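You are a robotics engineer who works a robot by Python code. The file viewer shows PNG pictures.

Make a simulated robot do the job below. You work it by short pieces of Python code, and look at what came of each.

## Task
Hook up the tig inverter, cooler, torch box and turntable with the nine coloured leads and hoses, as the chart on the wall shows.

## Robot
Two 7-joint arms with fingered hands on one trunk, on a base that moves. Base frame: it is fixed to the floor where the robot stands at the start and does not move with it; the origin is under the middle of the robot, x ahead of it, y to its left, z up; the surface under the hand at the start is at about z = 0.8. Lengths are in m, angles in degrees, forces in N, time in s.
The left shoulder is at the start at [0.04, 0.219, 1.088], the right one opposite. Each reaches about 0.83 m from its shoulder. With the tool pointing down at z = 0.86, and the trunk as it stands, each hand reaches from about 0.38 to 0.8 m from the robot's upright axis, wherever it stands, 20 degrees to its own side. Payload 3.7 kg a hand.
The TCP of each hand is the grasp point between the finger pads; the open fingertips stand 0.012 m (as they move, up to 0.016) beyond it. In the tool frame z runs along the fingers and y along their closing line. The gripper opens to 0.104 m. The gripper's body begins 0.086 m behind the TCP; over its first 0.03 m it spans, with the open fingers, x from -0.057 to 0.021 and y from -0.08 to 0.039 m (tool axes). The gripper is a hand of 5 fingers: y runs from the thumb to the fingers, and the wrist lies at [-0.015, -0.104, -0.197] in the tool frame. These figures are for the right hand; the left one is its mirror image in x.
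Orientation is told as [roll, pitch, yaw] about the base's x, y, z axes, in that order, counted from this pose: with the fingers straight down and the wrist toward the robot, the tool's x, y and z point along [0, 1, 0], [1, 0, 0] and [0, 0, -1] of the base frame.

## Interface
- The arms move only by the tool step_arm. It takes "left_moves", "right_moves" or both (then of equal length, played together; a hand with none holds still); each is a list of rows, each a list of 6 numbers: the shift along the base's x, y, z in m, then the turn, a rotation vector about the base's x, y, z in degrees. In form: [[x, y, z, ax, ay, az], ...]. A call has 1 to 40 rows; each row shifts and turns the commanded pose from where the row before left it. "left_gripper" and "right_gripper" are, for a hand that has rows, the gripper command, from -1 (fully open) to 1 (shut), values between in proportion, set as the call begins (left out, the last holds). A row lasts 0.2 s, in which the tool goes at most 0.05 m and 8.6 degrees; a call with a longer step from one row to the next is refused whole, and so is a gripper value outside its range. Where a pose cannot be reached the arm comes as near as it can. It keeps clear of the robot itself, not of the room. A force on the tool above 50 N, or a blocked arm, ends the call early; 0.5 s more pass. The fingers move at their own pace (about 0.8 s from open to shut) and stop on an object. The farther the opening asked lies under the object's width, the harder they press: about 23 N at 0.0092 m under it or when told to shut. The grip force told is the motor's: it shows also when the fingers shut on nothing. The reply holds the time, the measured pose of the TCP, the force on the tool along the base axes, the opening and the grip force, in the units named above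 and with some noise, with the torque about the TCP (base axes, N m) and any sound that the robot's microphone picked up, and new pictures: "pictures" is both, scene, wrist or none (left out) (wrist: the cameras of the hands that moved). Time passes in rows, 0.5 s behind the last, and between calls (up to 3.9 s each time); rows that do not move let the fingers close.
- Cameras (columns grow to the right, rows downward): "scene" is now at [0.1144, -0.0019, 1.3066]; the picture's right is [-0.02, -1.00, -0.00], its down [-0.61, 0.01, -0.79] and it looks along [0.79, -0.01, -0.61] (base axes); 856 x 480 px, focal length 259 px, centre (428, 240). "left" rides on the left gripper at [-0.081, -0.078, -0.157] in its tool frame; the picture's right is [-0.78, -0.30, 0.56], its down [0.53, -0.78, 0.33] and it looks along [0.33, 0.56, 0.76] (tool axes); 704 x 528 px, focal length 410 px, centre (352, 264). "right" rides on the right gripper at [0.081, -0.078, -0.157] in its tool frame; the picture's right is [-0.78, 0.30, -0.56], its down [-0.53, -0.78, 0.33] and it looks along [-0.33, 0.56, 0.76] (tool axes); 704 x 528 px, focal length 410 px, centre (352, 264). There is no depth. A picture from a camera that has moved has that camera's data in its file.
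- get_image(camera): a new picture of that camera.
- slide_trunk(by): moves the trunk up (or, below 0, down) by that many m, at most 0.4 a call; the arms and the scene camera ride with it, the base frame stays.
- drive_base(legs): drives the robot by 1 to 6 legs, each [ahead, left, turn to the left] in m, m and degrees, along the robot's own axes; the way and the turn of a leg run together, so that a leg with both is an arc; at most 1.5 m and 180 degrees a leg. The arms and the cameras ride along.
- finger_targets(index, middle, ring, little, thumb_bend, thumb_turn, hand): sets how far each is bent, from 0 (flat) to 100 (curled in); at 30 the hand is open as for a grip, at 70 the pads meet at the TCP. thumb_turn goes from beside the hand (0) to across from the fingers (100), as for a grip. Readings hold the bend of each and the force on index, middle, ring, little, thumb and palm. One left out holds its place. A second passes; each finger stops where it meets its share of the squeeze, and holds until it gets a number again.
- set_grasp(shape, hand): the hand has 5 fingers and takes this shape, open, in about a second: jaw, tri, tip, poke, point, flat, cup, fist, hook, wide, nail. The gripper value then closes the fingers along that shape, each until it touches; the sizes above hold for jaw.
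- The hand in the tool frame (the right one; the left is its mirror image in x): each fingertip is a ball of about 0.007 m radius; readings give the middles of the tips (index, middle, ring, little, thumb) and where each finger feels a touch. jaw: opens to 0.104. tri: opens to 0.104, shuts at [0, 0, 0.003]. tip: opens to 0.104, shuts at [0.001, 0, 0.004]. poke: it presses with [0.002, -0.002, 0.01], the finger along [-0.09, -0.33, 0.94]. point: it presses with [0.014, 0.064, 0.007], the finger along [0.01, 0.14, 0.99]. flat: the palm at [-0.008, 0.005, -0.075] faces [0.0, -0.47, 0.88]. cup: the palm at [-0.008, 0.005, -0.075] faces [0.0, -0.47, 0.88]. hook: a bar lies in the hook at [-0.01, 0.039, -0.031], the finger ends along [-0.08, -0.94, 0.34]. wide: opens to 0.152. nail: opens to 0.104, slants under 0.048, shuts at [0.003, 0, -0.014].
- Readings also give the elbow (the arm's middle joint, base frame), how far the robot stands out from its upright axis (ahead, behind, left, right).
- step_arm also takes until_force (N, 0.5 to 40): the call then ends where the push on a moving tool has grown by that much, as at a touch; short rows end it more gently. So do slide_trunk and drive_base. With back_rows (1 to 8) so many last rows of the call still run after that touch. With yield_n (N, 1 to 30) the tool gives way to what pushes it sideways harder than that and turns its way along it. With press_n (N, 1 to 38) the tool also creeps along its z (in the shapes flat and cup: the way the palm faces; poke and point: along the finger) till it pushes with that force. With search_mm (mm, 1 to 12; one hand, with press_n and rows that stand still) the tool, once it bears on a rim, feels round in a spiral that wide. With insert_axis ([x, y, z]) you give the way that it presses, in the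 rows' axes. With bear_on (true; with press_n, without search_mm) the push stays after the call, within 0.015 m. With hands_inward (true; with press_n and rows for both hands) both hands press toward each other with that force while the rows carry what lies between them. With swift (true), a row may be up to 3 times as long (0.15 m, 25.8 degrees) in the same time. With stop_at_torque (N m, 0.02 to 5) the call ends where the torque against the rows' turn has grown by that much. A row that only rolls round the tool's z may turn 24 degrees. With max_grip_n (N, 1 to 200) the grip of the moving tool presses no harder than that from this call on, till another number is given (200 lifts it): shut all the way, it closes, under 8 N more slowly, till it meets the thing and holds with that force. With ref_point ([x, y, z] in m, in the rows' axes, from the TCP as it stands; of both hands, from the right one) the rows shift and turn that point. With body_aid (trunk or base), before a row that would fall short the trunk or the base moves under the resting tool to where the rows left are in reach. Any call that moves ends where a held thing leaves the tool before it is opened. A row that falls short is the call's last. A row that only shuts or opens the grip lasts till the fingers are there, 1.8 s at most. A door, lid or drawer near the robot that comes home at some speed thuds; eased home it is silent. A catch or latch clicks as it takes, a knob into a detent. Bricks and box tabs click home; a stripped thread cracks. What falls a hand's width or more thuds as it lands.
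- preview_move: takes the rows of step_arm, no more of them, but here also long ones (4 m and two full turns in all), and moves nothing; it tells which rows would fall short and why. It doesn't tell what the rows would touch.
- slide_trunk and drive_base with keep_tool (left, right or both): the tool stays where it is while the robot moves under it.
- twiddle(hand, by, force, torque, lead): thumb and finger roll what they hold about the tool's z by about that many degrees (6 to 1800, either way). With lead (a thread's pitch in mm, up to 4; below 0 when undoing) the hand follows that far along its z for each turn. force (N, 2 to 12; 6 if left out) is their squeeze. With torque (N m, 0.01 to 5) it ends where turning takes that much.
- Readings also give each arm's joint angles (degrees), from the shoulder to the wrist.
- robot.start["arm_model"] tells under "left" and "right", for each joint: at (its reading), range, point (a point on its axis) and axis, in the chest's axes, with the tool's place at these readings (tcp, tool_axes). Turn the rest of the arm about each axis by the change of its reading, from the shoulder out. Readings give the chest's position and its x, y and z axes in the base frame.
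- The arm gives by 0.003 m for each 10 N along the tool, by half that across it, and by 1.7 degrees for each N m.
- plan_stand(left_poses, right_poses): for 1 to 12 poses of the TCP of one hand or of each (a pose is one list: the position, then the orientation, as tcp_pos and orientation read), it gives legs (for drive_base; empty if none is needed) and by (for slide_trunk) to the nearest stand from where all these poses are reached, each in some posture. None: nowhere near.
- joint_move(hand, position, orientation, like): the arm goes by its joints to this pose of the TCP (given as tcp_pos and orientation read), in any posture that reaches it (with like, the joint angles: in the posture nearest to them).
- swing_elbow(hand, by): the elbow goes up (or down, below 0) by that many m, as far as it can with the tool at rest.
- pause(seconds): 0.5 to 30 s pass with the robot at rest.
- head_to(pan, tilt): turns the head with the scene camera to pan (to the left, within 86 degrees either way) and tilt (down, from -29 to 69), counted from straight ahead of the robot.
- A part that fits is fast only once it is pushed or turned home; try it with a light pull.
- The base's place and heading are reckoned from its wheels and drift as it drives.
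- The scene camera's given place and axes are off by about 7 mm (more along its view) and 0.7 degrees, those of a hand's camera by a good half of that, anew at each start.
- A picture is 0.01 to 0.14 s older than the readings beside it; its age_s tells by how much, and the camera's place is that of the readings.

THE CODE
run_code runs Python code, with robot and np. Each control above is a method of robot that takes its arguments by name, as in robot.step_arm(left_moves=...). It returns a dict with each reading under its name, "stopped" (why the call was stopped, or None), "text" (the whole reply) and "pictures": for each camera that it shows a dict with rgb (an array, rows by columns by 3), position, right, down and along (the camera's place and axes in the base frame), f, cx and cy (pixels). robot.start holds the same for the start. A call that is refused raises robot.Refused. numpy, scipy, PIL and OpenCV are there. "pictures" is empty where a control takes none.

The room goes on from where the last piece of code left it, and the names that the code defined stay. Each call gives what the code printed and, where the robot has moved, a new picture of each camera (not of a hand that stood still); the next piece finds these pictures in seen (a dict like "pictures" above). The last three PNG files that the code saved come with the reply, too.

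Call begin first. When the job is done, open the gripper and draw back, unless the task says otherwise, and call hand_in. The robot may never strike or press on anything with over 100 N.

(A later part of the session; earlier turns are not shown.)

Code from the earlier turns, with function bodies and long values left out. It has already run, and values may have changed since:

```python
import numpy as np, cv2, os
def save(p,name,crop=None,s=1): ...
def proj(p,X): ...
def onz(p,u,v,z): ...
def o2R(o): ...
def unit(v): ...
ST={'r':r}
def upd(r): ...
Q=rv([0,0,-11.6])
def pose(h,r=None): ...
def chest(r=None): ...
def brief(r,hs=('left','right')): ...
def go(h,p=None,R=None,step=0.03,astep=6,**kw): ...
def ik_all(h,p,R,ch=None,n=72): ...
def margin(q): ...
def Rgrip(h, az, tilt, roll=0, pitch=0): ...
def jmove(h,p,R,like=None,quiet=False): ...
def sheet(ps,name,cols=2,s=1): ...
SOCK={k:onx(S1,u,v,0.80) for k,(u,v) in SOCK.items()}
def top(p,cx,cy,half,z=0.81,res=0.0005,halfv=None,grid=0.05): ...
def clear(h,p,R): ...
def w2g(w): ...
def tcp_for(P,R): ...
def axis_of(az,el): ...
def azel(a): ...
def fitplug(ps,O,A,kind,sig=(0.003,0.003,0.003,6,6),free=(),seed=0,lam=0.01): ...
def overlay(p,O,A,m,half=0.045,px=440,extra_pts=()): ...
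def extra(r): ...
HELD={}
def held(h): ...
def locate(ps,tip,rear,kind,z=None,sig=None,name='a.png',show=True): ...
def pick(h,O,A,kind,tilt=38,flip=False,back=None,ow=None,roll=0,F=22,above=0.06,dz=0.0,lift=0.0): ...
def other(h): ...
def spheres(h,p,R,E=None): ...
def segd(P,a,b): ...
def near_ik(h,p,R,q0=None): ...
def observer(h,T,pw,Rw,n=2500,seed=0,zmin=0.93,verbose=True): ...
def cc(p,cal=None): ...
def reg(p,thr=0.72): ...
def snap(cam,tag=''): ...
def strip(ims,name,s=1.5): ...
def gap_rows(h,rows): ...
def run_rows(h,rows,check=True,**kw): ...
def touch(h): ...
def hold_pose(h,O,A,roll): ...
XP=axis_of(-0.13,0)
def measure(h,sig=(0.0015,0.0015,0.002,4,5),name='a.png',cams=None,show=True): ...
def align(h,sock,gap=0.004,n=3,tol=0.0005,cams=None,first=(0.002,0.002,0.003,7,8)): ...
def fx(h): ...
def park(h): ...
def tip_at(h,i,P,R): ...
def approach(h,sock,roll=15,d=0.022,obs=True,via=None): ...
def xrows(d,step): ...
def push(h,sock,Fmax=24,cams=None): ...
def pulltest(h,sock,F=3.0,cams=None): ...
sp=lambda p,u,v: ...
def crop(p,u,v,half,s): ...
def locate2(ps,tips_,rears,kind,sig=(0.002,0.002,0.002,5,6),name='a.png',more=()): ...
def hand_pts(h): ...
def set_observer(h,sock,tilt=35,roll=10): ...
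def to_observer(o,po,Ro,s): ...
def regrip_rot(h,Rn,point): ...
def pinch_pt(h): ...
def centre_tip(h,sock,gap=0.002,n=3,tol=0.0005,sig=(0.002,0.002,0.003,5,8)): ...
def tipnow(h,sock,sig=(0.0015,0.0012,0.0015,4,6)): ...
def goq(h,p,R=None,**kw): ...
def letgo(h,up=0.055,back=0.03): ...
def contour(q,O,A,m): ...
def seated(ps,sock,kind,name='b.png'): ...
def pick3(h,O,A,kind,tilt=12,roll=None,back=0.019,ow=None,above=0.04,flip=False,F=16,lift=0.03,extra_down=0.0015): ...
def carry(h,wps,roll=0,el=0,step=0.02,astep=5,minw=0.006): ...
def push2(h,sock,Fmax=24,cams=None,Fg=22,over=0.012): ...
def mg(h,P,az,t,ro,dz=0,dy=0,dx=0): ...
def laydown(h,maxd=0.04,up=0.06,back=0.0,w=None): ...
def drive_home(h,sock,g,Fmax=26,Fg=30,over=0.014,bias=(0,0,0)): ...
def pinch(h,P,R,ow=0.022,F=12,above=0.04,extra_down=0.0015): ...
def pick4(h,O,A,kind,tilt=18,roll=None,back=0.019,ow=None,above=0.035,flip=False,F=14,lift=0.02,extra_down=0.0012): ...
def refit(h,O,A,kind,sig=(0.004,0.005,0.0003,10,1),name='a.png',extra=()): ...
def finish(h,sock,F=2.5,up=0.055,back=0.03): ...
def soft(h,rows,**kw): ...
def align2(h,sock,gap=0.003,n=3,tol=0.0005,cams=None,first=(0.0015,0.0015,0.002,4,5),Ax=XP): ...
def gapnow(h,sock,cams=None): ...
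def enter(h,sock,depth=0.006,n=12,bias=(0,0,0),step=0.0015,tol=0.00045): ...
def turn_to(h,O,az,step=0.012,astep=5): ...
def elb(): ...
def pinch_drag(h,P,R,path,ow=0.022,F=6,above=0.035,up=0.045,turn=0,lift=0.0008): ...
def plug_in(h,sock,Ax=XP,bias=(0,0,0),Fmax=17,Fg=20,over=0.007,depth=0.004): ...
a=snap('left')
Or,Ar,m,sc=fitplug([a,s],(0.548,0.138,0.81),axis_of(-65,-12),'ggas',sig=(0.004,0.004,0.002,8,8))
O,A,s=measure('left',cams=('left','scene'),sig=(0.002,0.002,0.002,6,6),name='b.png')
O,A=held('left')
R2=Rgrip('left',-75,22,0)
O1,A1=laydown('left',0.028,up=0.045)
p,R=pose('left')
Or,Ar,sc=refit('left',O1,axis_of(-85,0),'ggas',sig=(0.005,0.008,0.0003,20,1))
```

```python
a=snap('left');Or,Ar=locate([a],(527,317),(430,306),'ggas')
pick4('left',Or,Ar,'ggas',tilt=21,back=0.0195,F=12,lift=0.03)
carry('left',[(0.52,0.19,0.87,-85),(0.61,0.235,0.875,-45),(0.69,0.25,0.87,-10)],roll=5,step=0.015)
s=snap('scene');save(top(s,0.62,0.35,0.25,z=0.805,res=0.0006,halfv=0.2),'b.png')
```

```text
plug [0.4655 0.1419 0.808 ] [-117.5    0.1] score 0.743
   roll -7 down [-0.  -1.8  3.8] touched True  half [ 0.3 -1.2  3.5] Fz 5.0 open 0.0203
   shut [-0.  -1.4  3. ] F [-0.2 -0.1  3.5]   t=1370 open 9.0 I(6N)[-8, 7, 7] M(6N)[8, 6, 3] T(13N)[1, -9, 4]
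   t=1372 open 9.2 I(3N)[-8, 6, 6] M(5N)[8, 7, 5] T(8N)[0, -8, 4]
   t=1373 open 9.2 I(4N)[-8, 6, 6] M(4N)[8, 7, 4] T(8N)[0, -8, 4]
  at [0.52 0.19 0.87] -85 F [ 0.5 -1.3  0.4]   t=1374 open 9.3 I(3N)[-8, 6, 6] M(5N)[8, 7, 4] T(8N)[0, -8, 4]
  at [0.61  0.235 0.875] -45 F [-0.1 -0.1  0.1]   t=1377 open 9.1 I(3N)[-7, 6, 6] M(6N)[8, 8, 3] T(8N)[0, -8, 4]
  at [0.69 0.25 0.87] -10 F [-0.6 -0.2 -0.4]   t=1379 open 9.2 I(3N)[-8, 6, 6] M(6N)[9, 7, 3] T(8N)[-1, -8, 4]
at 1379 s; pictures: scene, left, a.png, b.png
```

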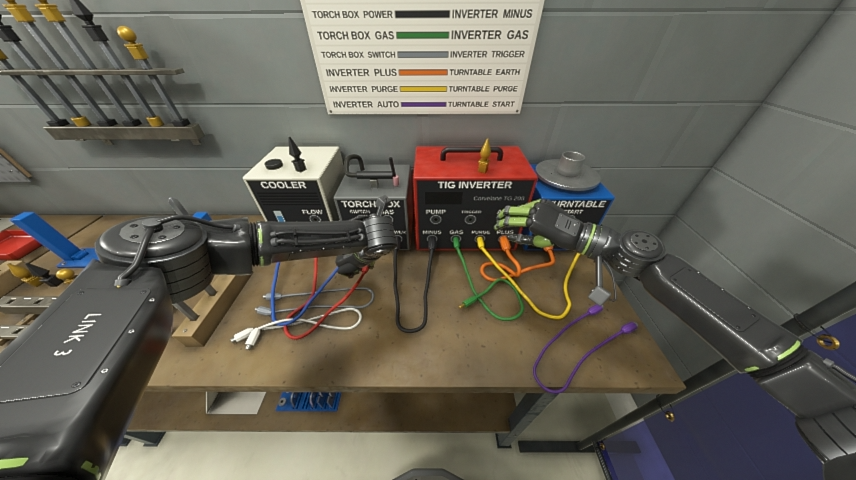

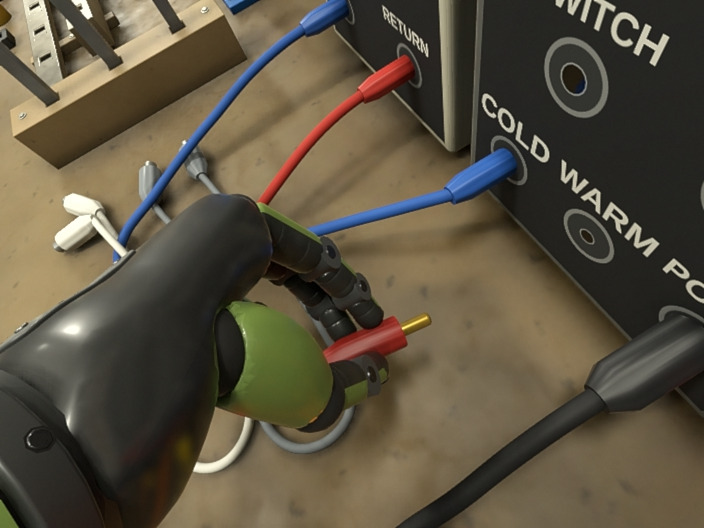

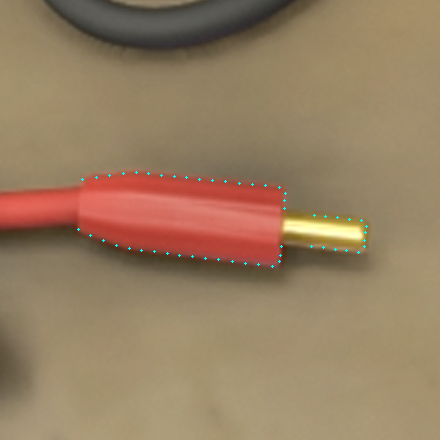

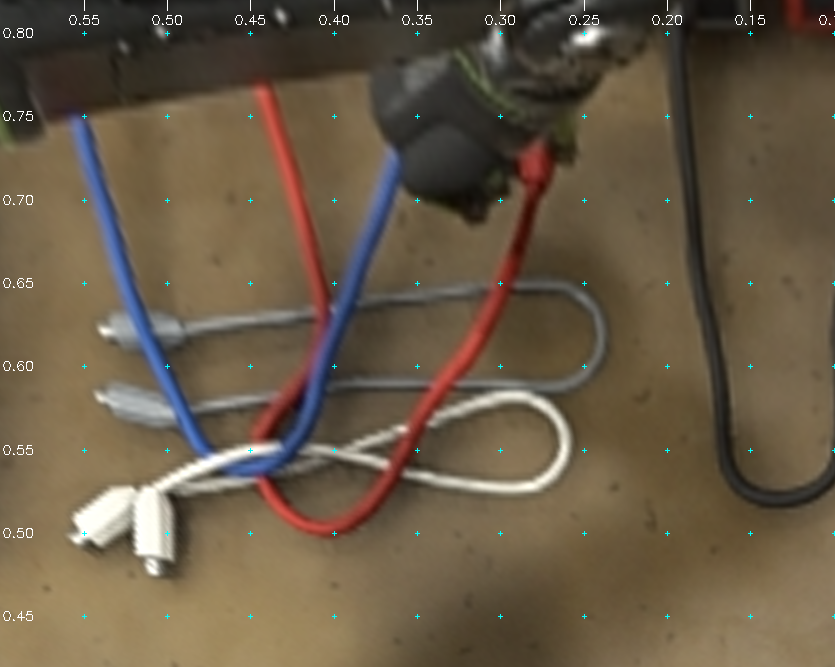

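```python
o,po,Ro,s_=set_observer('left','WARM',26,12)
go('right',po+[-0.04,-0.03,0.05],Ro,quiet=True);go('right',po,Ro,quiet=True)
p,R=hold_pose('left',SOCK['WARM']-0.042*XP,axis_of(0,2),12);go('left',p,R,step=0.012);touch('left')
O,A=tipnow('left','WARM',sig=(0.002,0.002,0.003,6,8));print(HELD['left']['O'],HELD['left']['A'])
c=clear('left',*hold_pose('left',SOCK['WARM'],XP,12))[:2];print(c)
if c[0][0]>0.005: ok=plug_in('left','WARM',Ax=axis_of(0,0.5),bias=(0,0,0.0003))
```

```text
observer [ 0.7105 -0.0078  0.9454] [-30. -48.  82.] dist 0.43 angle 64 gap 0.12 margin 40
left pos [0.7345 0.248  0.8642] ori [-23.2  11.5  89.6] F [ 0.4  0.3 -0.7] T [-0.03 -0.03 -0.01] open 0.0103 gf 8.5 elb [0.43 0.37 1.14] q [83, 14, -104, 58, 60, -80, 152]
   t=1383 open 10.3 I(2N)[-8, 6, 6] M(6N)[8, 7, 4] T(8N)[1, -8, 4]
   sock-tip mm [26.6 -1.6  6.2] [ 0.4 -5.1] 0.536
[-0.015   0.0024  0.0169] [-0.8825  0.032   0.4693]
[(np.float64(0.0195), 'index', 'torchbox'), (np.float64(0.0245), 'thenar', 'torchbox')]
   tip err mm [22.6 -1.7  6.4] az,el [ 0.7 -5.3] score 0.557
   tip err mm [ 0.6  0.2 -0. ] az,el [-0.3 -0. ] score 0.536
   tip [4.7 0.2 0.2] [-0.2  0.1] F [-0.1 -0.5  0. ] 0.544
   tip [-0.9 -0.2  0.8] [ 0.3 -0.4] F [-0.2  0.5  0.2] 0.507
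   tip [-0.9 -0.5  0.9] [-0.1 -1.4] F [-0.   0.1  0.9] 0.494
   tip [-0.4 -0.7 -0.4] [ 0.1 -1. ] F [-0.9  0.1 -1.5] 0.512
   tip [-0.4 -0.1  0. ] [ 0.1 -1.3] F [-0.4  0.2 -0.7] 0.504
   tip [-2.  -0.2  0.7] [ 1.  -1.4] F [-0.3  1.3 -0.6] 0.506
   tip [-2.3 -0.6  2.6] [ 1.  -5.2] F [-1.9  0.8  0. ] 0.48
   tip [-1.9 -0.5  2.5] [ 1.5 -7.1] F [-1.7  2.  -1.9] 0.488
   tip [-1.4 -0.1 -0.1] [ 1.5 -7.5] F [-0.5  2.1 -1.2] 0.476
   tip [-2.  -0.7  2.2] [ 2.6 -9.9] F [-1.9  2.  -0.9] 0.481
   tip [-1.   0.   0.3] [  3.2 -10.8] F [-0.   1.  -1.4] 0.481
   tip [-1.7 -0.5  2.2] [  4.  -13.6] F [-0.2  1.3 -1.8] 0.472
NOT ENTERED
at 1392 s; pictures: scene, right, left, b.png, a.png
```

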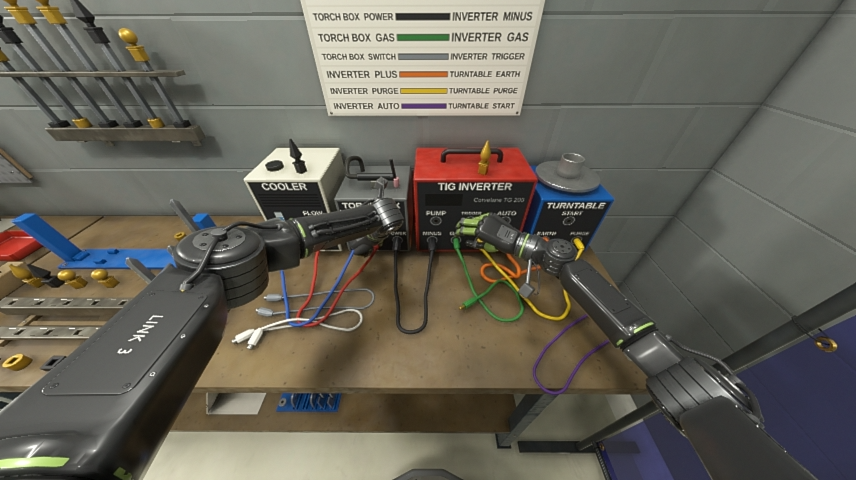

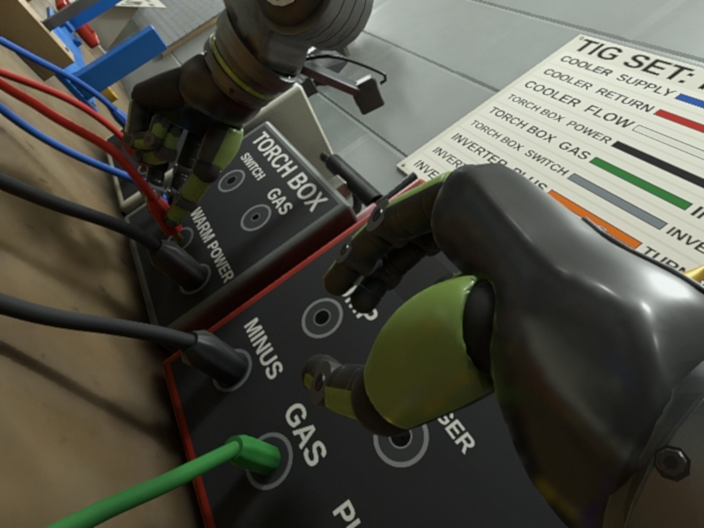

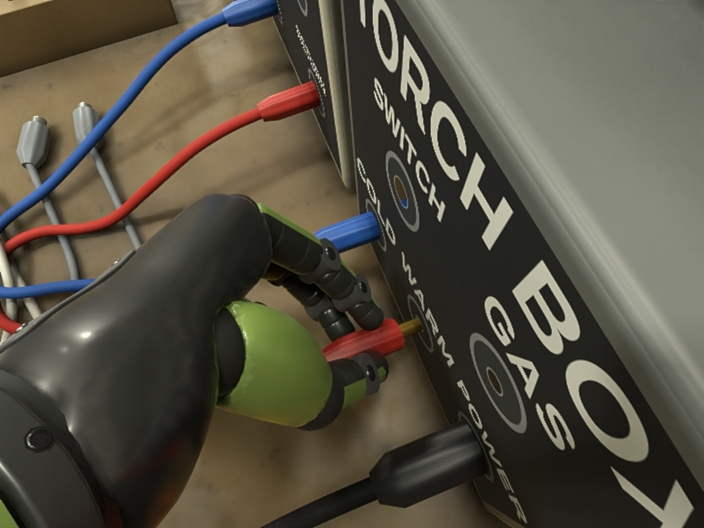

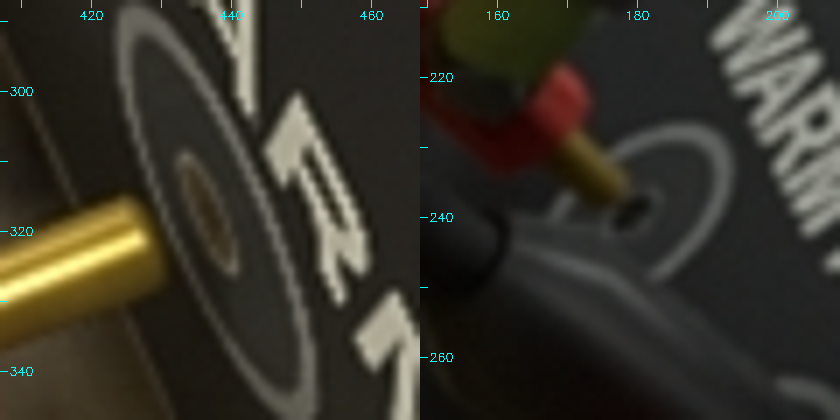

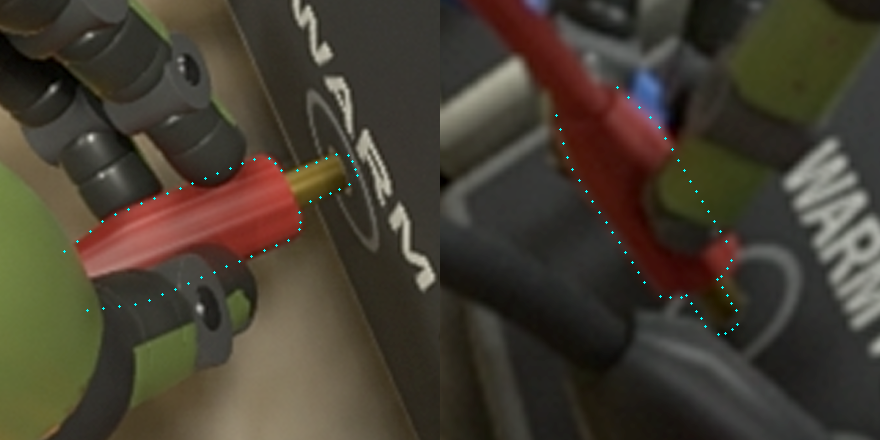

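```python
def level(h,sock,n=4,fwd=0.0008):
    k=HELD[h]['kind']
    for i in range(n+1):
        ps=[snap(h),snap(other(h))];O,A,m,s=fitplug(ps,*held(h),k+'_in',sig=(0.0015,0.0012,0.0015,3,4),lam=0.004)
        p,R=pose(h);HELD[h].update(O=R.T@(O-p),A=R.T@A,ps=ps);sheet([overlay(x,O,A,m,half=0.04) for x in ps],'a.png',2)
        G=O-0.018*A;e=SOCK[sock]-G;e[0]=0
        print('   gap',((SOCK[sock]-O)*1000).round(1),np.round(azel(A),1),'grip off',(e*1000).round(1),'F',(Q.T@ST['r'][h+'_ft_force']).round(1),s)
        if i==n or np.linalg.norm(e)<0.001:break
        d=e*min(0.8,0.003/np.linalg.norm(e))+fwd*XP
        run_rows(h,[list(d)+[0,0,0],[0]*6],check=False,quiet=True)
    return (SOCK[sock]-O)[0]
g=level('left','WARM');touch('left')
```

```text
gap [13.8  0.8 -3.2] [  3.5 -13.2] grip off [ 0.   1.9 -7.3] F [-0.6  1.  -1.2] 0.505
   gap [12.5  0.6 -2. ] [ 2.1 -9.6] grip off [ 0.   1.2 -5. ] F [-0.6  1.4 -0.1] 0.512
   gap [12.4  0.3 -1. ] [ 0.9 -6. ] grip off [ 0.   0.6 -2.9] F [-0.8  1.2  1. ] 0.495
   gap [11.7  0.4 -0.4] [ 0.6 -3.9] grip off [ 0.   0.5 -1.7] F [-2.4  0.7  1. ] 0.514
   gap [11.1  0.  -0.2] [ 0.8 -2.4] grip off [ 0.   0.3 -0.9] F [-3.1 -0.   2. ] 0.494
   t=1395 open 8.3 I(6N)[-8, 5, 6] M(9N)[8, 7, 3] T(12N)[1, -8, 4]
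at 1395 s; pictures: scene, left, a.png
```

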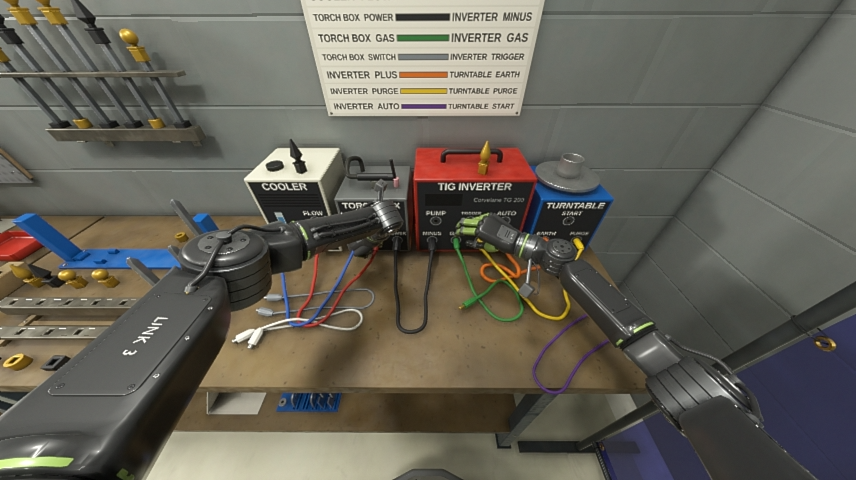

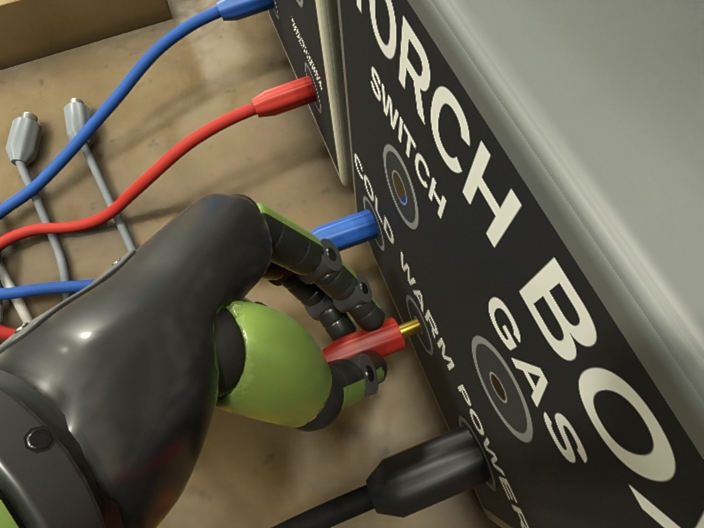

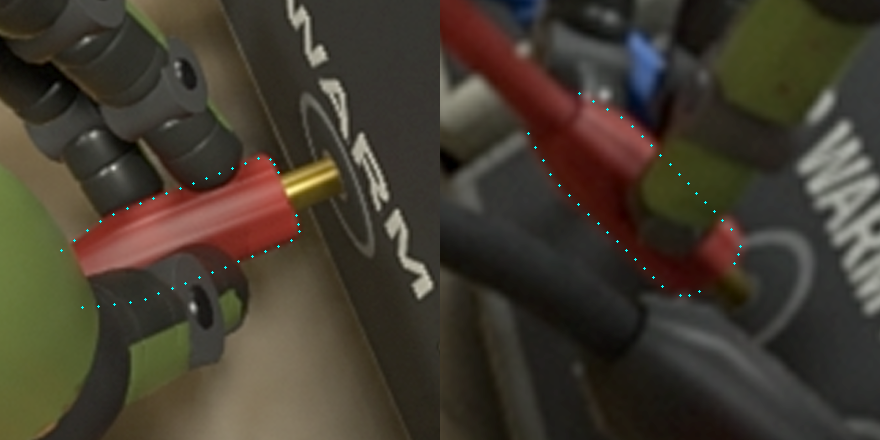

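```python
ok=drive_home('left','WARM',g,Fmax=17,Fg=20,over=0.007,bias=(0,0,-0.0006))
if ok:
    finish('left','WARM')
    go('right',(0.63,-0.08,1.03),quiet=True);park('right')
    go('left',(0.62,0.32,1.02),Rgrip('left',-30,22),quiet=True);park('left')
    s=snap('scene');save(top(s,0.6,0.1,0.55,z=0.805,res=0.0008,halfv=0.24),'a.png')
```

```text
+4.5 F [-3.9  1.9  3.8]   t=1396 open 8.1 I(9N)[-7, 5, 6] M(12N)[9, 8, 3] T(17N)[1, -7, 3]
   +7.5 F [-5.   1.3  4.3]   t=1397 open 9.5 I(8N)[-7, 5, 6] M(12N)[14, 7, 3] T(20N)[3, -8, 3]
   +10.5 F [-10.1   2.    2.9]   t=1398 open 8.1 I(9N)[-7, 5, 5] M(15N)[10, 9, 2] T(20N)[2, -8, 3]
   +13.5 F [-11.7   2.5   3.9]   t=1398 open 8.1 I(8N)[-6, 5, 6] M(13N)[8, 8, 4] T(20N)[3, -8, 3]
  >> heard: snap
   +16.5 F [-7.2  2.7  6.2]   t=1400 open 9.8 I(7N)[-5, 5, 7] M(13N)[14, 7, 3] T(18N)[4, -7, 4]
   face gap mm [-0.   0.1  0.2] [0.6 0.3] score 0.42
   snap True
   pull [3.7 3.  8.2]
   WARM seated: gap mm [ 0.4 -0.5 -0.7] [-0.8  2.8] 0.64
at 1417 s; pictures: scene, right, left, b.png, a.png
```

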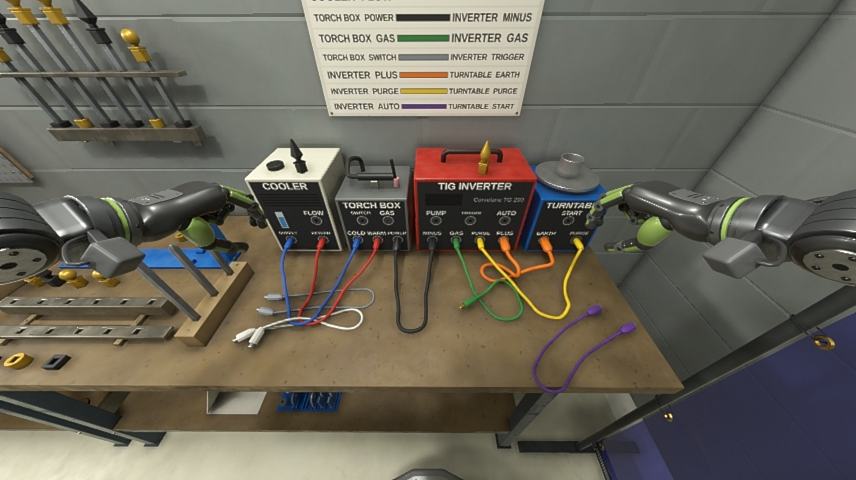

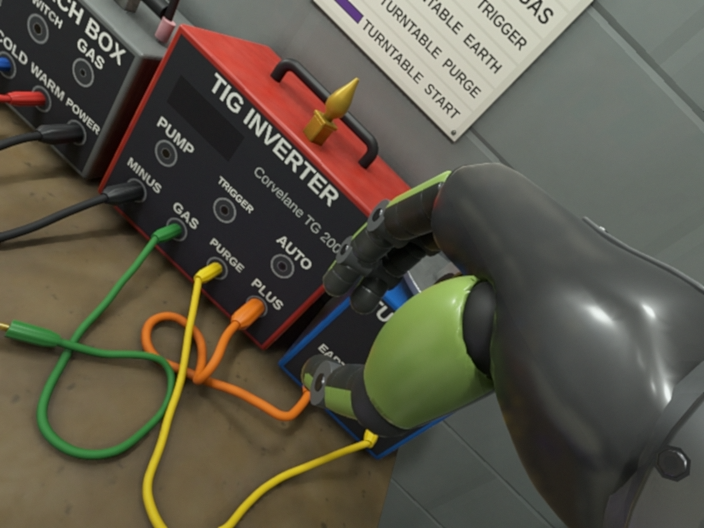

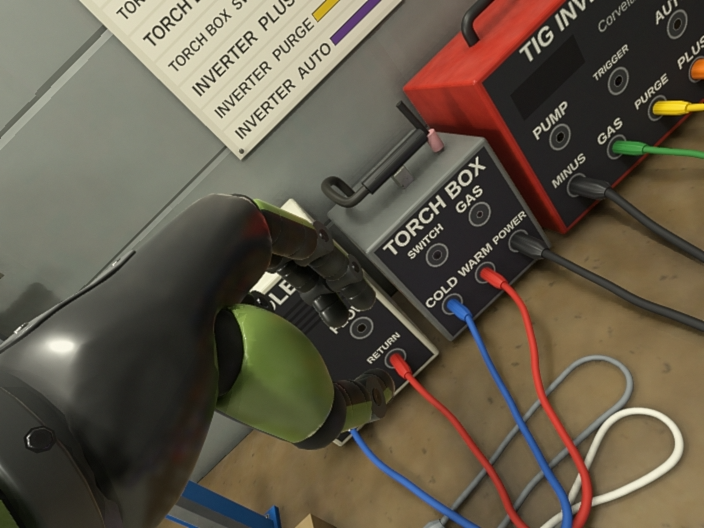

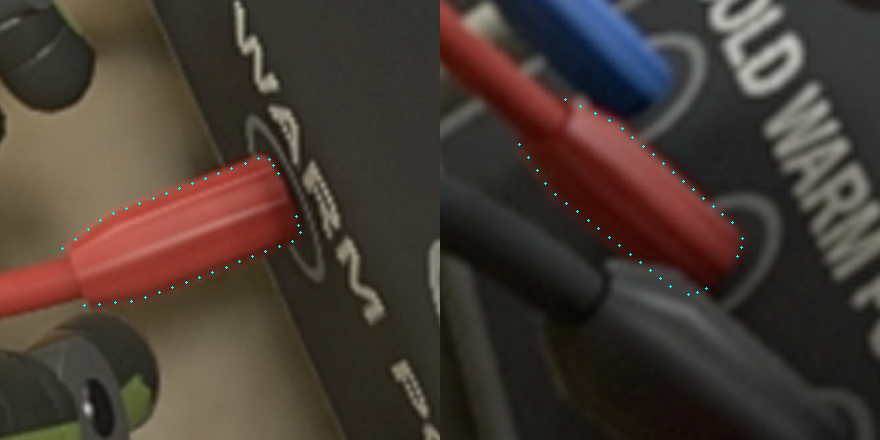

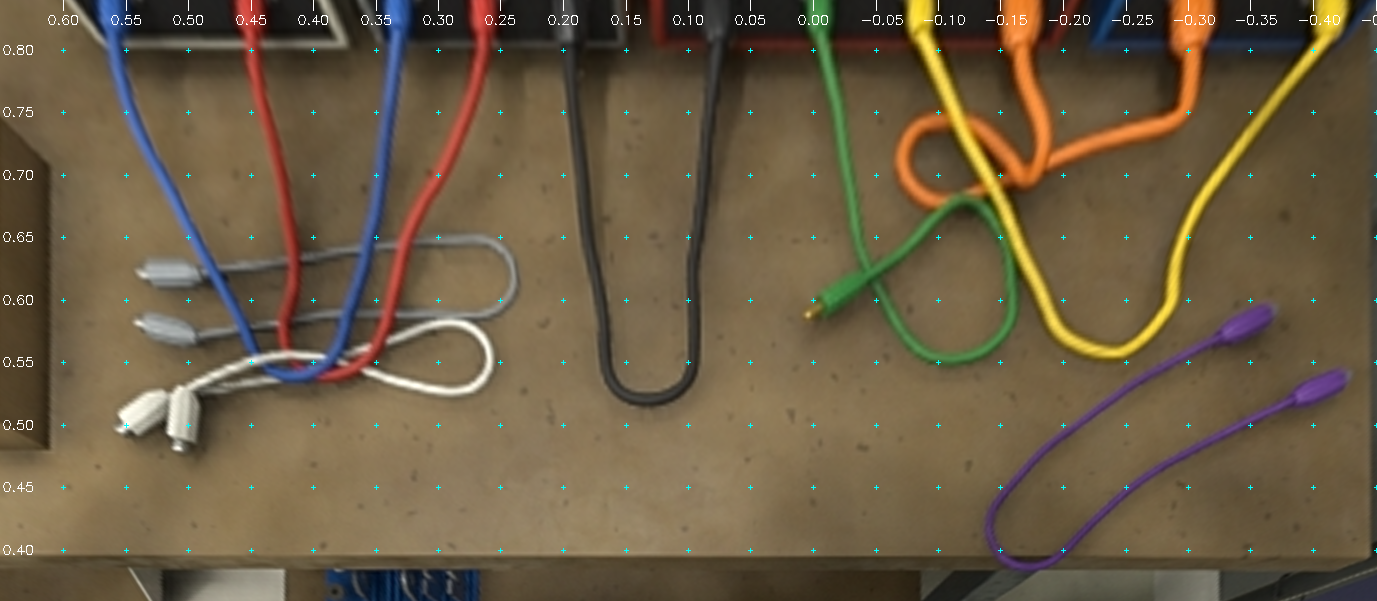

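```python
print(np.round(robot.start['arm_model']['left']['range']).tolist())
def mg2(h,P,az,t,ro,dz=0,dy=0,dx=0):
    R=Rgrip(h,az,t,roll=ro*(1 if h=='right' else -1));p=tcp_for(P,R);c,C=chest()
    q,E=ik_all(h,p,R,(c+[dx,dy,dz],C),n=36)
    if len(q)==0:return 'x'
    m=margin(q);o=[]
    for sg in(-1,1):
        ok=(q[:,1]<95)&(E[:,2]>0.95)&(np.sign(q[:,5])==sg);o.append(int(np.where(ok,m,-98).max()))
    return tuple(o)
for P in ((0.45,0.25,0.81),(0.45,0.4,0.81),(0.5,0.5,0.81)):
    print(P,[(az,mg2('left',P,az,20,-6,0.04)) for az in (0,30,60,90,120,150,180)])
for k in('FLOW','SWITCH','TGAS','PUMP'):print(k,'L',[mg2('left',SOCK[k]-0.02*XP,0,25,ro,dz) for ro,dz in((10,0),(20,0),(30,0),(30,-0.06))])
for dy in(0.25,0.3,0.35,0.4):print(dy,[(k,mg('right',SOCK[k]-0.02*XP,0,25,15,0,dy)) for k in('FLOW','SWITCH','TGAS','PUMP','TRIG')])
```

```text
[[-66.0, 170.0], [-23.0, 147.0], [-147.0, 147.0], [2.0, 144.0], [-164.0, 164.0], [-115.0, 115.0], [-172.0, 172.0]]
(0.45, 0.25, 0.81) [(0, (12, 12)), (30, (15, 15)), (60, (16, 16)), (90, (21, 21)), (120, (26, 26)), (150, (35, 35)), (180, (48, 54))]
(0.45, 0.4, 0.81) [(0, (5, 15)), (30, (15, 15)), (60, (17, 17)), (90, (20, 20)), (120, (20, 20)), (150, (27, 27)), (180, (36, 41))]
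(0.5, 0.5, 0.81) [(0, (19, 15)), (30, (3, 20)), (60, (9, 17)), (90, (13, 17)), (120, 'x'), (150, 'x'), (180, 'x')]
FLOW L [(39, 41), (43, 43), (45, 45), (43, 43)]
SWITCH L [(31, 34), (33, 39), (36, 44), (35, 39)]
TGAS L [(23, 23), (29, 29), (32, 35), (31, 35)]
PUMP L ['x', 'x', 'x', 'x']
0.25 [('FLOW', -99), ('SWITCH', 13), ('TGAS', 29), ('PUMP', 36), ('TRIG', 44)]
0.3 [('FLOW', -99), ('SWITCH', 25), ('TGAS', 31), ('PUMP', 40), ('TRIG', 40)]
0.35 [('FLOW', -99), ('SWITCH', 30), ('TGAS', 33), ('PUMP', 44), ('TRIG', 29)]
0.4 [('FLOW', 17), ('SWITCH', 32), ('TGAS', 36), ('PUMP', 40), ('TRIG', -99)]
at 1417 s; pictures: none, as the robot has not moved
```

```python
go('right',(0.56,-0.08,0.98),Rgrip('right',110,8),g=w2g(0.023),quiet=True)
go('right',(0.60,-0.06,0.885),Rgrip('right',120,8))
a=snap('right');s=snap('scene')
Og,Ag,m,sc=fitplug([a,s],(0.597,-0.008,0.808),axis_of(122,-5),'ggas',sig=(0.004,0.004,0.0015,8,5));print(Og,azel(Ag),sc);sheet([overlay(x,Og,Ag,m) for x in(a,s)],'a.png',2)
```

```text
right pos [ 0.5985 -0.0592  0.8833] ori [ 7.8  0.  30.2] F [ 0.5  0.1 -0.2] T [-0.    0.01  0.  ] open 0.023 gf 0.0 elb [ 0.33 -0.36  1.11] q [69, 50, -82, 100, 67, -47, 26]
[ 0.5904 -0.0027  0.8091] (np.float64(121.8972928339589), np.float64(-3.4238562411630107)) 0.608
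at 1421 s; pictures: scene, right, a.png
```

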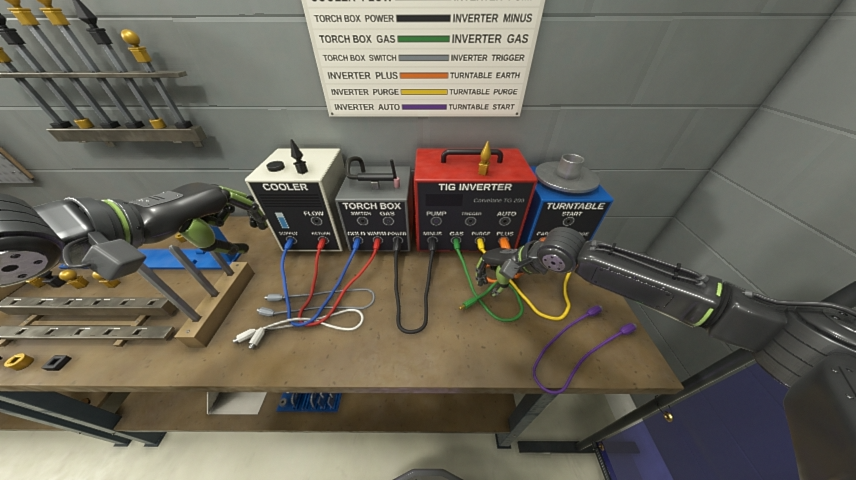

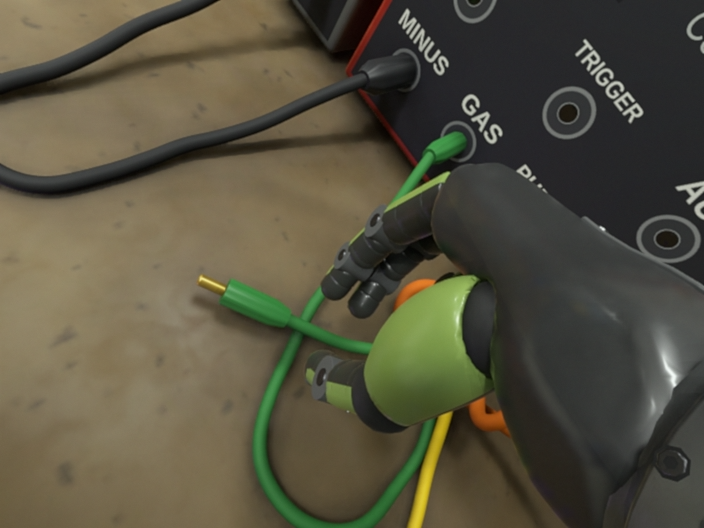

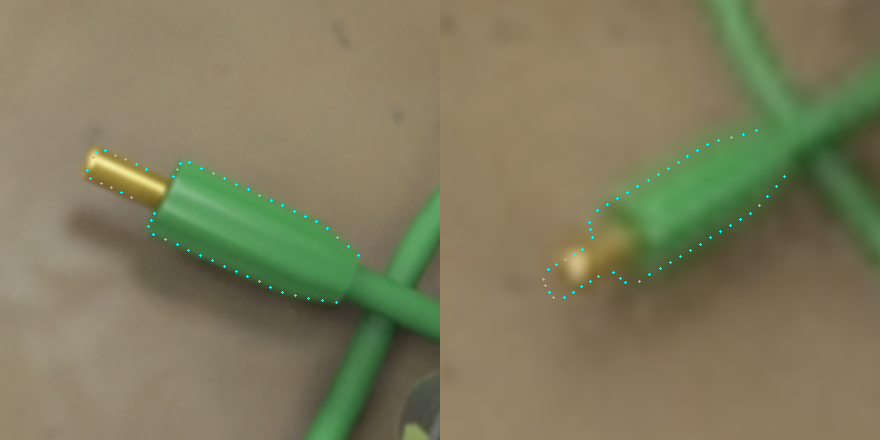

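```python
best_=None
for z in (0.815,0.825,0.835):
    q=cc(a);T=onz(q,200,281,z-0.003);B=onz(q,290,320,z+0.003);A=unit(T-B);O=T-0.0155*A
    r_=fitplug([a,s],O,A,'ggas',sig=(0.003,0.003,0.004,6,8));print(z,r_[0],np.round(azel(r_[1])),r_[3])
    if best_ is None or r_[3]>best_[3]:best_=r_
Og,Ag,m,sc=best_;sheet([overlay(x,Og,Ag,m) for x in(a,s)],'a.png',2)
```

```text
0.815 [ 0.5871 -0.0043  0.8176] [124.   1.] 0.665
0.825 [ 0.5853 -0.0051  0.8222] [123.  -1.] 0.661
0.835 [ 0.5834 -0.006   0.827 ] [122.  -3.] 0.616
at 1421 s; pictures: a.png
```

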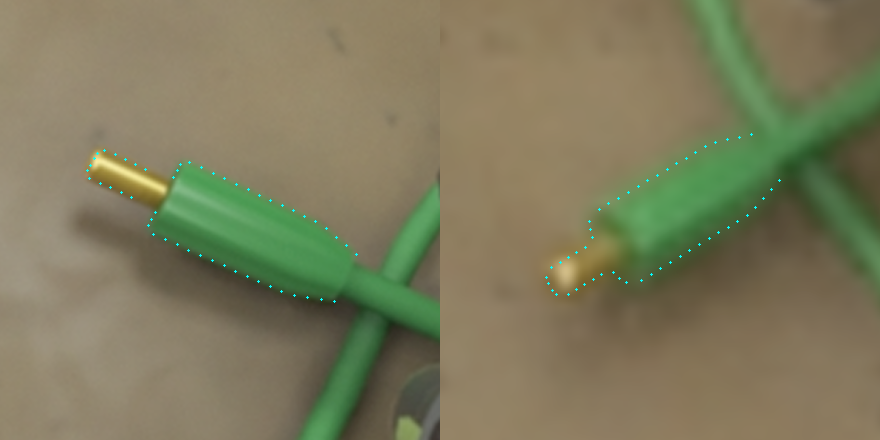

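```python
go('right',(0.565,0.0,0.885),Rgrip('right',120,-12,-8),quiet=True);a2=snap('right')
Og,Ag,m,sc=fitplug([a,a2],Og,Ag,'ggas',sig=(0.003,0.003,0.004,5,6));print(Og,azel(Ag),sc);sheet([overlay(x,Og,Ag,m) for x in(a,a2)],'b.png',2)
pick4('right',Og,Ag,'ggas',tilt=8,roll=0,back=0.017,F=12,lift=0.03)
carry('right',[(0.53,0.08,0.87,120),(0.45,0.25,0.85,122),(0.445,0.27,0.828,122)],roll=0,step=0.015)
O1,A1=laydown('right',0.028,up=0.06)
go('right',(0.50,0.0,1.0),Rgrip('right',100,8),quiet=True);park('right')
s=snap('scene');save(top(s,0.58,0.15,0.3,z=0.805,res=0.0007,halfv=0.2),'a.png')
```

```text
[ 0.5869 -0.0046  0.8181] (np.float64(125.48845685343768), np.float64(4.133544665048009)) 0.612
   roll 0 down [1.8 0.9 1.5] touched False  half [ 1.9 -0.1 -1.2] Fz -0.1 open 0.0206
   shut [ 2.   0.  -1.1] F [ 0.1 -0.4 -1.3]   t=1431 open 12.5 I(5N)[9, 8, 4] M(5N)[-9, 7, 4] T(10N)[0, -8, 3]
   t=1432 open 12.0 I(6N)[9, 8, 3] M(5N)[-9, 7, 4] T(10N)[0, -8, 3]
   t=1434 open 12.0 I(5N)[9, 8, 3] M(5N)[-9, 7, 5] T(11N)[-1, -9, 3]
  at [0.53 0.08 0.87] 120 F [-0.5 -0.3 -0.3]   t=1436 open 11.9 I(5N)[9, 8, 3] M(6N)[-9, 7, 3] T(11N)[0, -8, 3]
  at [0.45 0.25 0.85] 122 F [-1. -0. -1.]   t=1439 open 11.9 I(5N)[9, 8, 4] M(6N)[-9, 6, 4] T(11N)[0, -8, 3]
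  at [0.445 0.27  0.828] 122 F [ 0.4  0.5 -0.6]   t=1440 open 11.9 I(5N)[9, 8, 3] M(6N)[-9, 7, 4] T(11N)[0, -9, 3]
   laid at [0.447 0.272 0.811] [122.   0.] touched True
at 1451 s; pictures: scene, right, b.png, a.png
```

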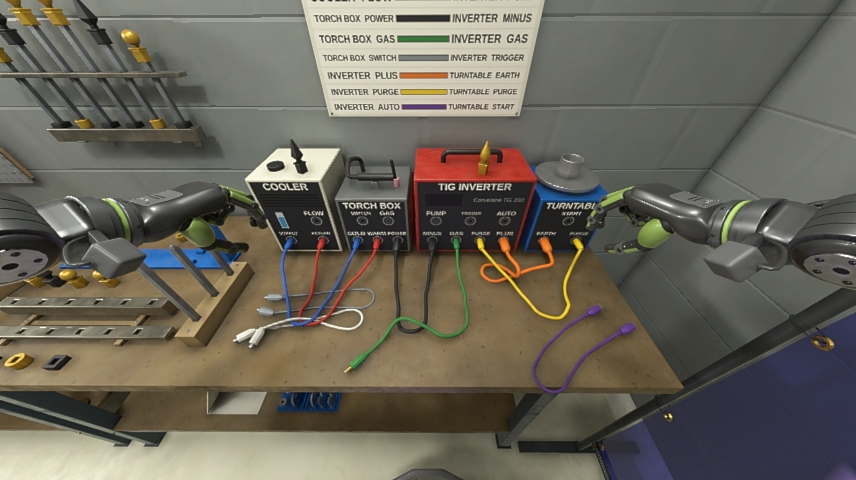

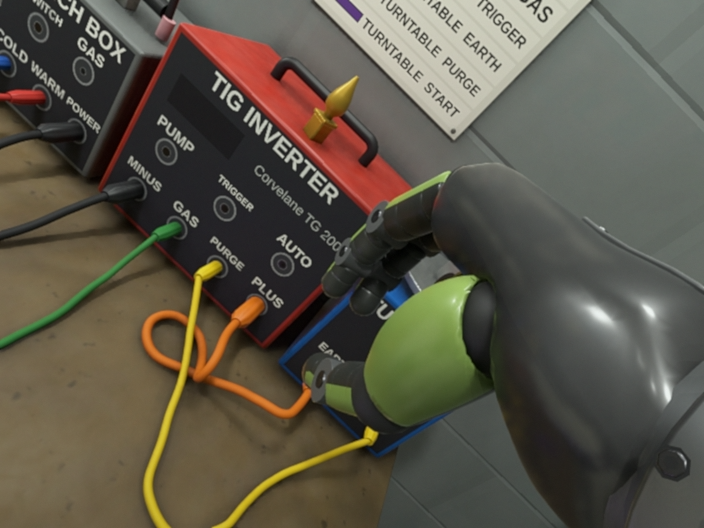

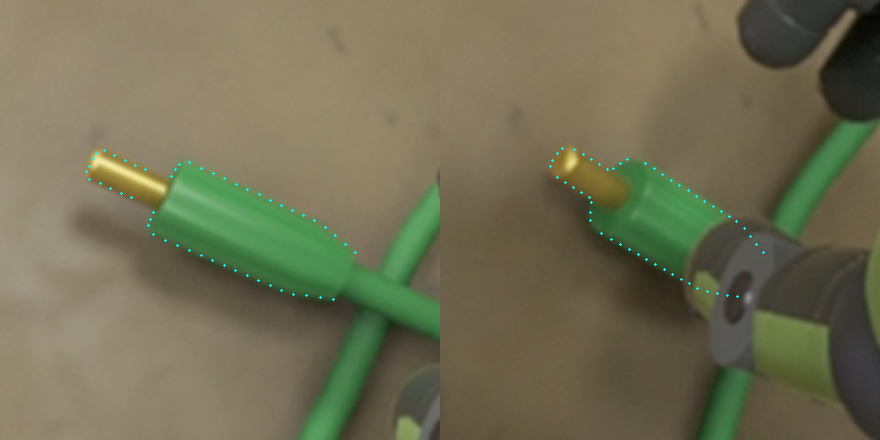

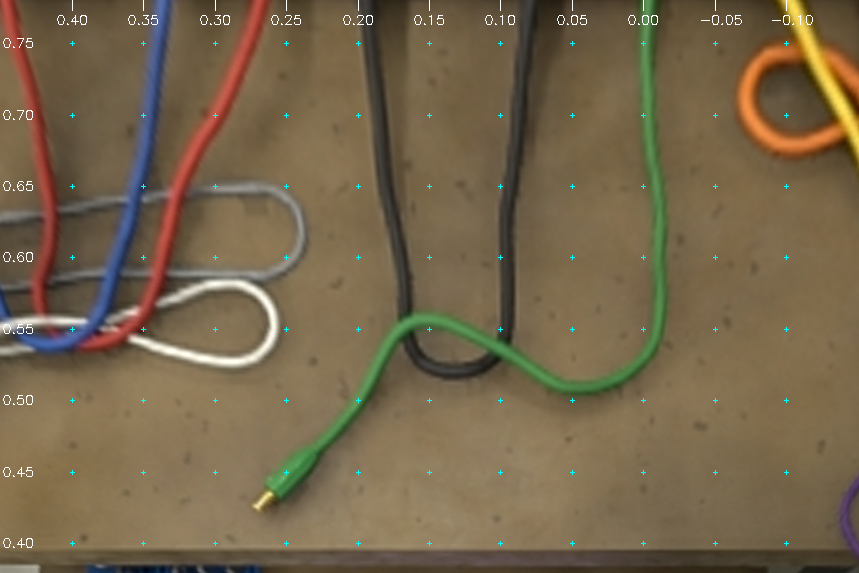

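```python
def flips(h,P,az,t,ro,sg=1,every=2):
    R=Rgrip(h,az,t,roll=ro*(1 if h=='right' else -1));p=tcp_for(P,R);q,E=ik_all(h,p,R,n=36);m=margin(q);ok=(np.sign(q[:,5])==sg)&(m>0)&(E[:,2]>0.95)
    print(P,az)
    for i in np.where(ok)[0][::every]: print('    ',q[i].round().astype(int),'m',int(m[i]),E[i].round(2))
    return q[ok],m[ok],E[ok]
flips('left',(0.48,0.30,1.08),135,20,0);flips('left',(0.447,0.25,0.81),135,20,-7);flips('left',(0.56,0.25,0.92),70,20,0);flips('left',(0.66,0.22,0.94),25,22,10);flips('left',SOCK['TGAS']-0.02*XP,0,25,15)
brief(ST['r'],['left'])
```

```text
(0.48, 0.3, 1.08) 135
     [ 99  37 -90  77 -45 114 102] m 0 [0.38 0.49 1.23]
     [ 113   35 -115   77  -33  106   92] m 8 [0.37 0.48 1.29]
     [ 125   28 -137   77  -21  100   80] m 10 [0.36 0.44 1.34]
     [128 -22 145  77  39 109  24] m 0 [0.36 0.2  1.36]
(0.447, 0.25, 0.81) 135
     [ 48  25 -55  70 -87 113  92] m 2 [0.34 0.43 1.  ]
     [ 60  30 -77  70 -71 101  90] m 13 [0.36 0.45 1.05]
     [  72   30 -100   70  -56   90   85] m 24 [0.39 0.45 1.1 ]
     [  84   26 -123   70  -39   82   77] m 24 [0.41 0.43 1.14]
     [  93   18 -143   70  -21   76   66] m 4 [0.42 0.4  1.18]
(0.56, 0.25, 0.92) 70
     [  91    9 -110   60  -75  114   36] m 0 [0.43 0.34 1.18]
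     [  99    4 -129   60  -60  105   32] m 10 [0.43 0.32 1.22]
     [ 106   -3 -146   60  -44   97   26] m 0 [0.42 0.28 1.26]
(0.66, 0.22, 0.94) 25
     [  84   11  -90   67 -119  111   -4] m 3 [0.43 0.35 1.15]
     [  94    9 -108   67 -101  101    0] m 14 [0.43 0.34 1.2 ]
     [ 104    4 -126   67  -84   89    1] m 20 [0.43 0.32 1.25]
     [ 111   -3 -144   67  -68   78   -2] m 3 [0.42 0.28 1.29]
[0.777  0.2068 0.9343] 0
     [ 64 -18   4  40 141  88 -70] m 4 [0.4  0.21 1.07]
     [ 65 -12 -14  40 160  92 -64] m 4 [0.41 0.24 1.07]
     [  75    1  -61   40 -153   91  -47] m 11 [0.42 0.3  1.11]
     [  81    3  -80   40 -134   87  -42] m 26 [0.43 0.31 1.14]
     [  88    3 -100   40 -116   81  -38] m 26 [0.43 0.31 1.17]
     [  94    1 -119   40  -97   74  -36] m 23 [0.43 0.3  1.2 ]
     [  99   -3 -138   40  -79   67  -36] m 9 [0.43 0.28 1.22]
     [ 65 -21  14  40 132  86 -73] m 1 [0.39 0.2  1.08]
left pos [0.5197 0.3819 1.1208] ori [ -0.4 -25.2 -19.8] F [ 0.1 -0.5  0.3] T [-0.02  0.01  0.  ] open 0.0306 gf 0.1 elb [0.13 0.63 1.18] q [118, 92, -102, 131, 75, -45, 29]
at 1451 s; pictures: none, as the robot has not moved
```

```python
upd(robot.slide_trunk(by=0.035))
go('left',(0.47,0.32,1.14),o2R([0,-20,-30]),quiet=True,g=w2g(0.023));brief(ST['r'],['left'])
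q,m,E=flips('left',(0.47,0.28,1.04),140,20,0)
R=Rgrip('left',140,20);jmove('left',tcp_for((0.47,0.28,1.04),R),R,like=q[m.argmax()])
go('left',(0.465,0.225,0.885),Rgrip('left',135,20))
Og,Ag,sc=refit('left',(0.435,0.26,0),axis_of(135,0),'ggas',sig=(0.004,0.004,0.0003,8,1))
```

```text
left pos [0.47   0.3196 1.1393] ori [ -0.1 -19.9 -30.3] F [ 0.4 -0.6  0.2] T [-0.01  0.01 -0.02] open 0.0229 gf 0.1 elb [0.14 0.63 1.23] q [117, 89, -99, 139, 81, -49, 27]
(0.47, 0.28, 1.04) 140
     [ 82  39 -77  83 -56 109 110] m 5 [0.37 0.49 1.19]
     [  98   39 -103   83  -44   99  101] m 16 [0.37 0.49 1.25]
     [ 113   33 -127   83  -30   91   90] m 20 [0.37 0.47 1.31]
     [ 123   24 -147   83  -15   85   77] m 0 [0.37 0.43 1.36]
left pos [0.471  0.2785 1.0435] ori [ -20.    -0.2 -130. ] F [0.3 0.4 0.8] T [-0.01 -0.02 -0.03] open 0.0238 gf 0.0 elb [0.37 0.49 1.28] q [104, 37, -113, 84, -39, 95, 96]
left pos [0.4647 0.2269 0.8839] ori [ -20.     0.1 -134.8] F [ 0.  -0.1 -0.1] T [-0.02 -0.01  0.01] open 0.0238 gf 0.0 elb [0.41 0.43 1.2 ] q [87, 26, -116, 76, -47, 82, 89]
   plug [0.4352 0.2577 0.808 ] [138.4   0.1] 0.709
at 1459 s; pictures: scene, right, left, a.png
```

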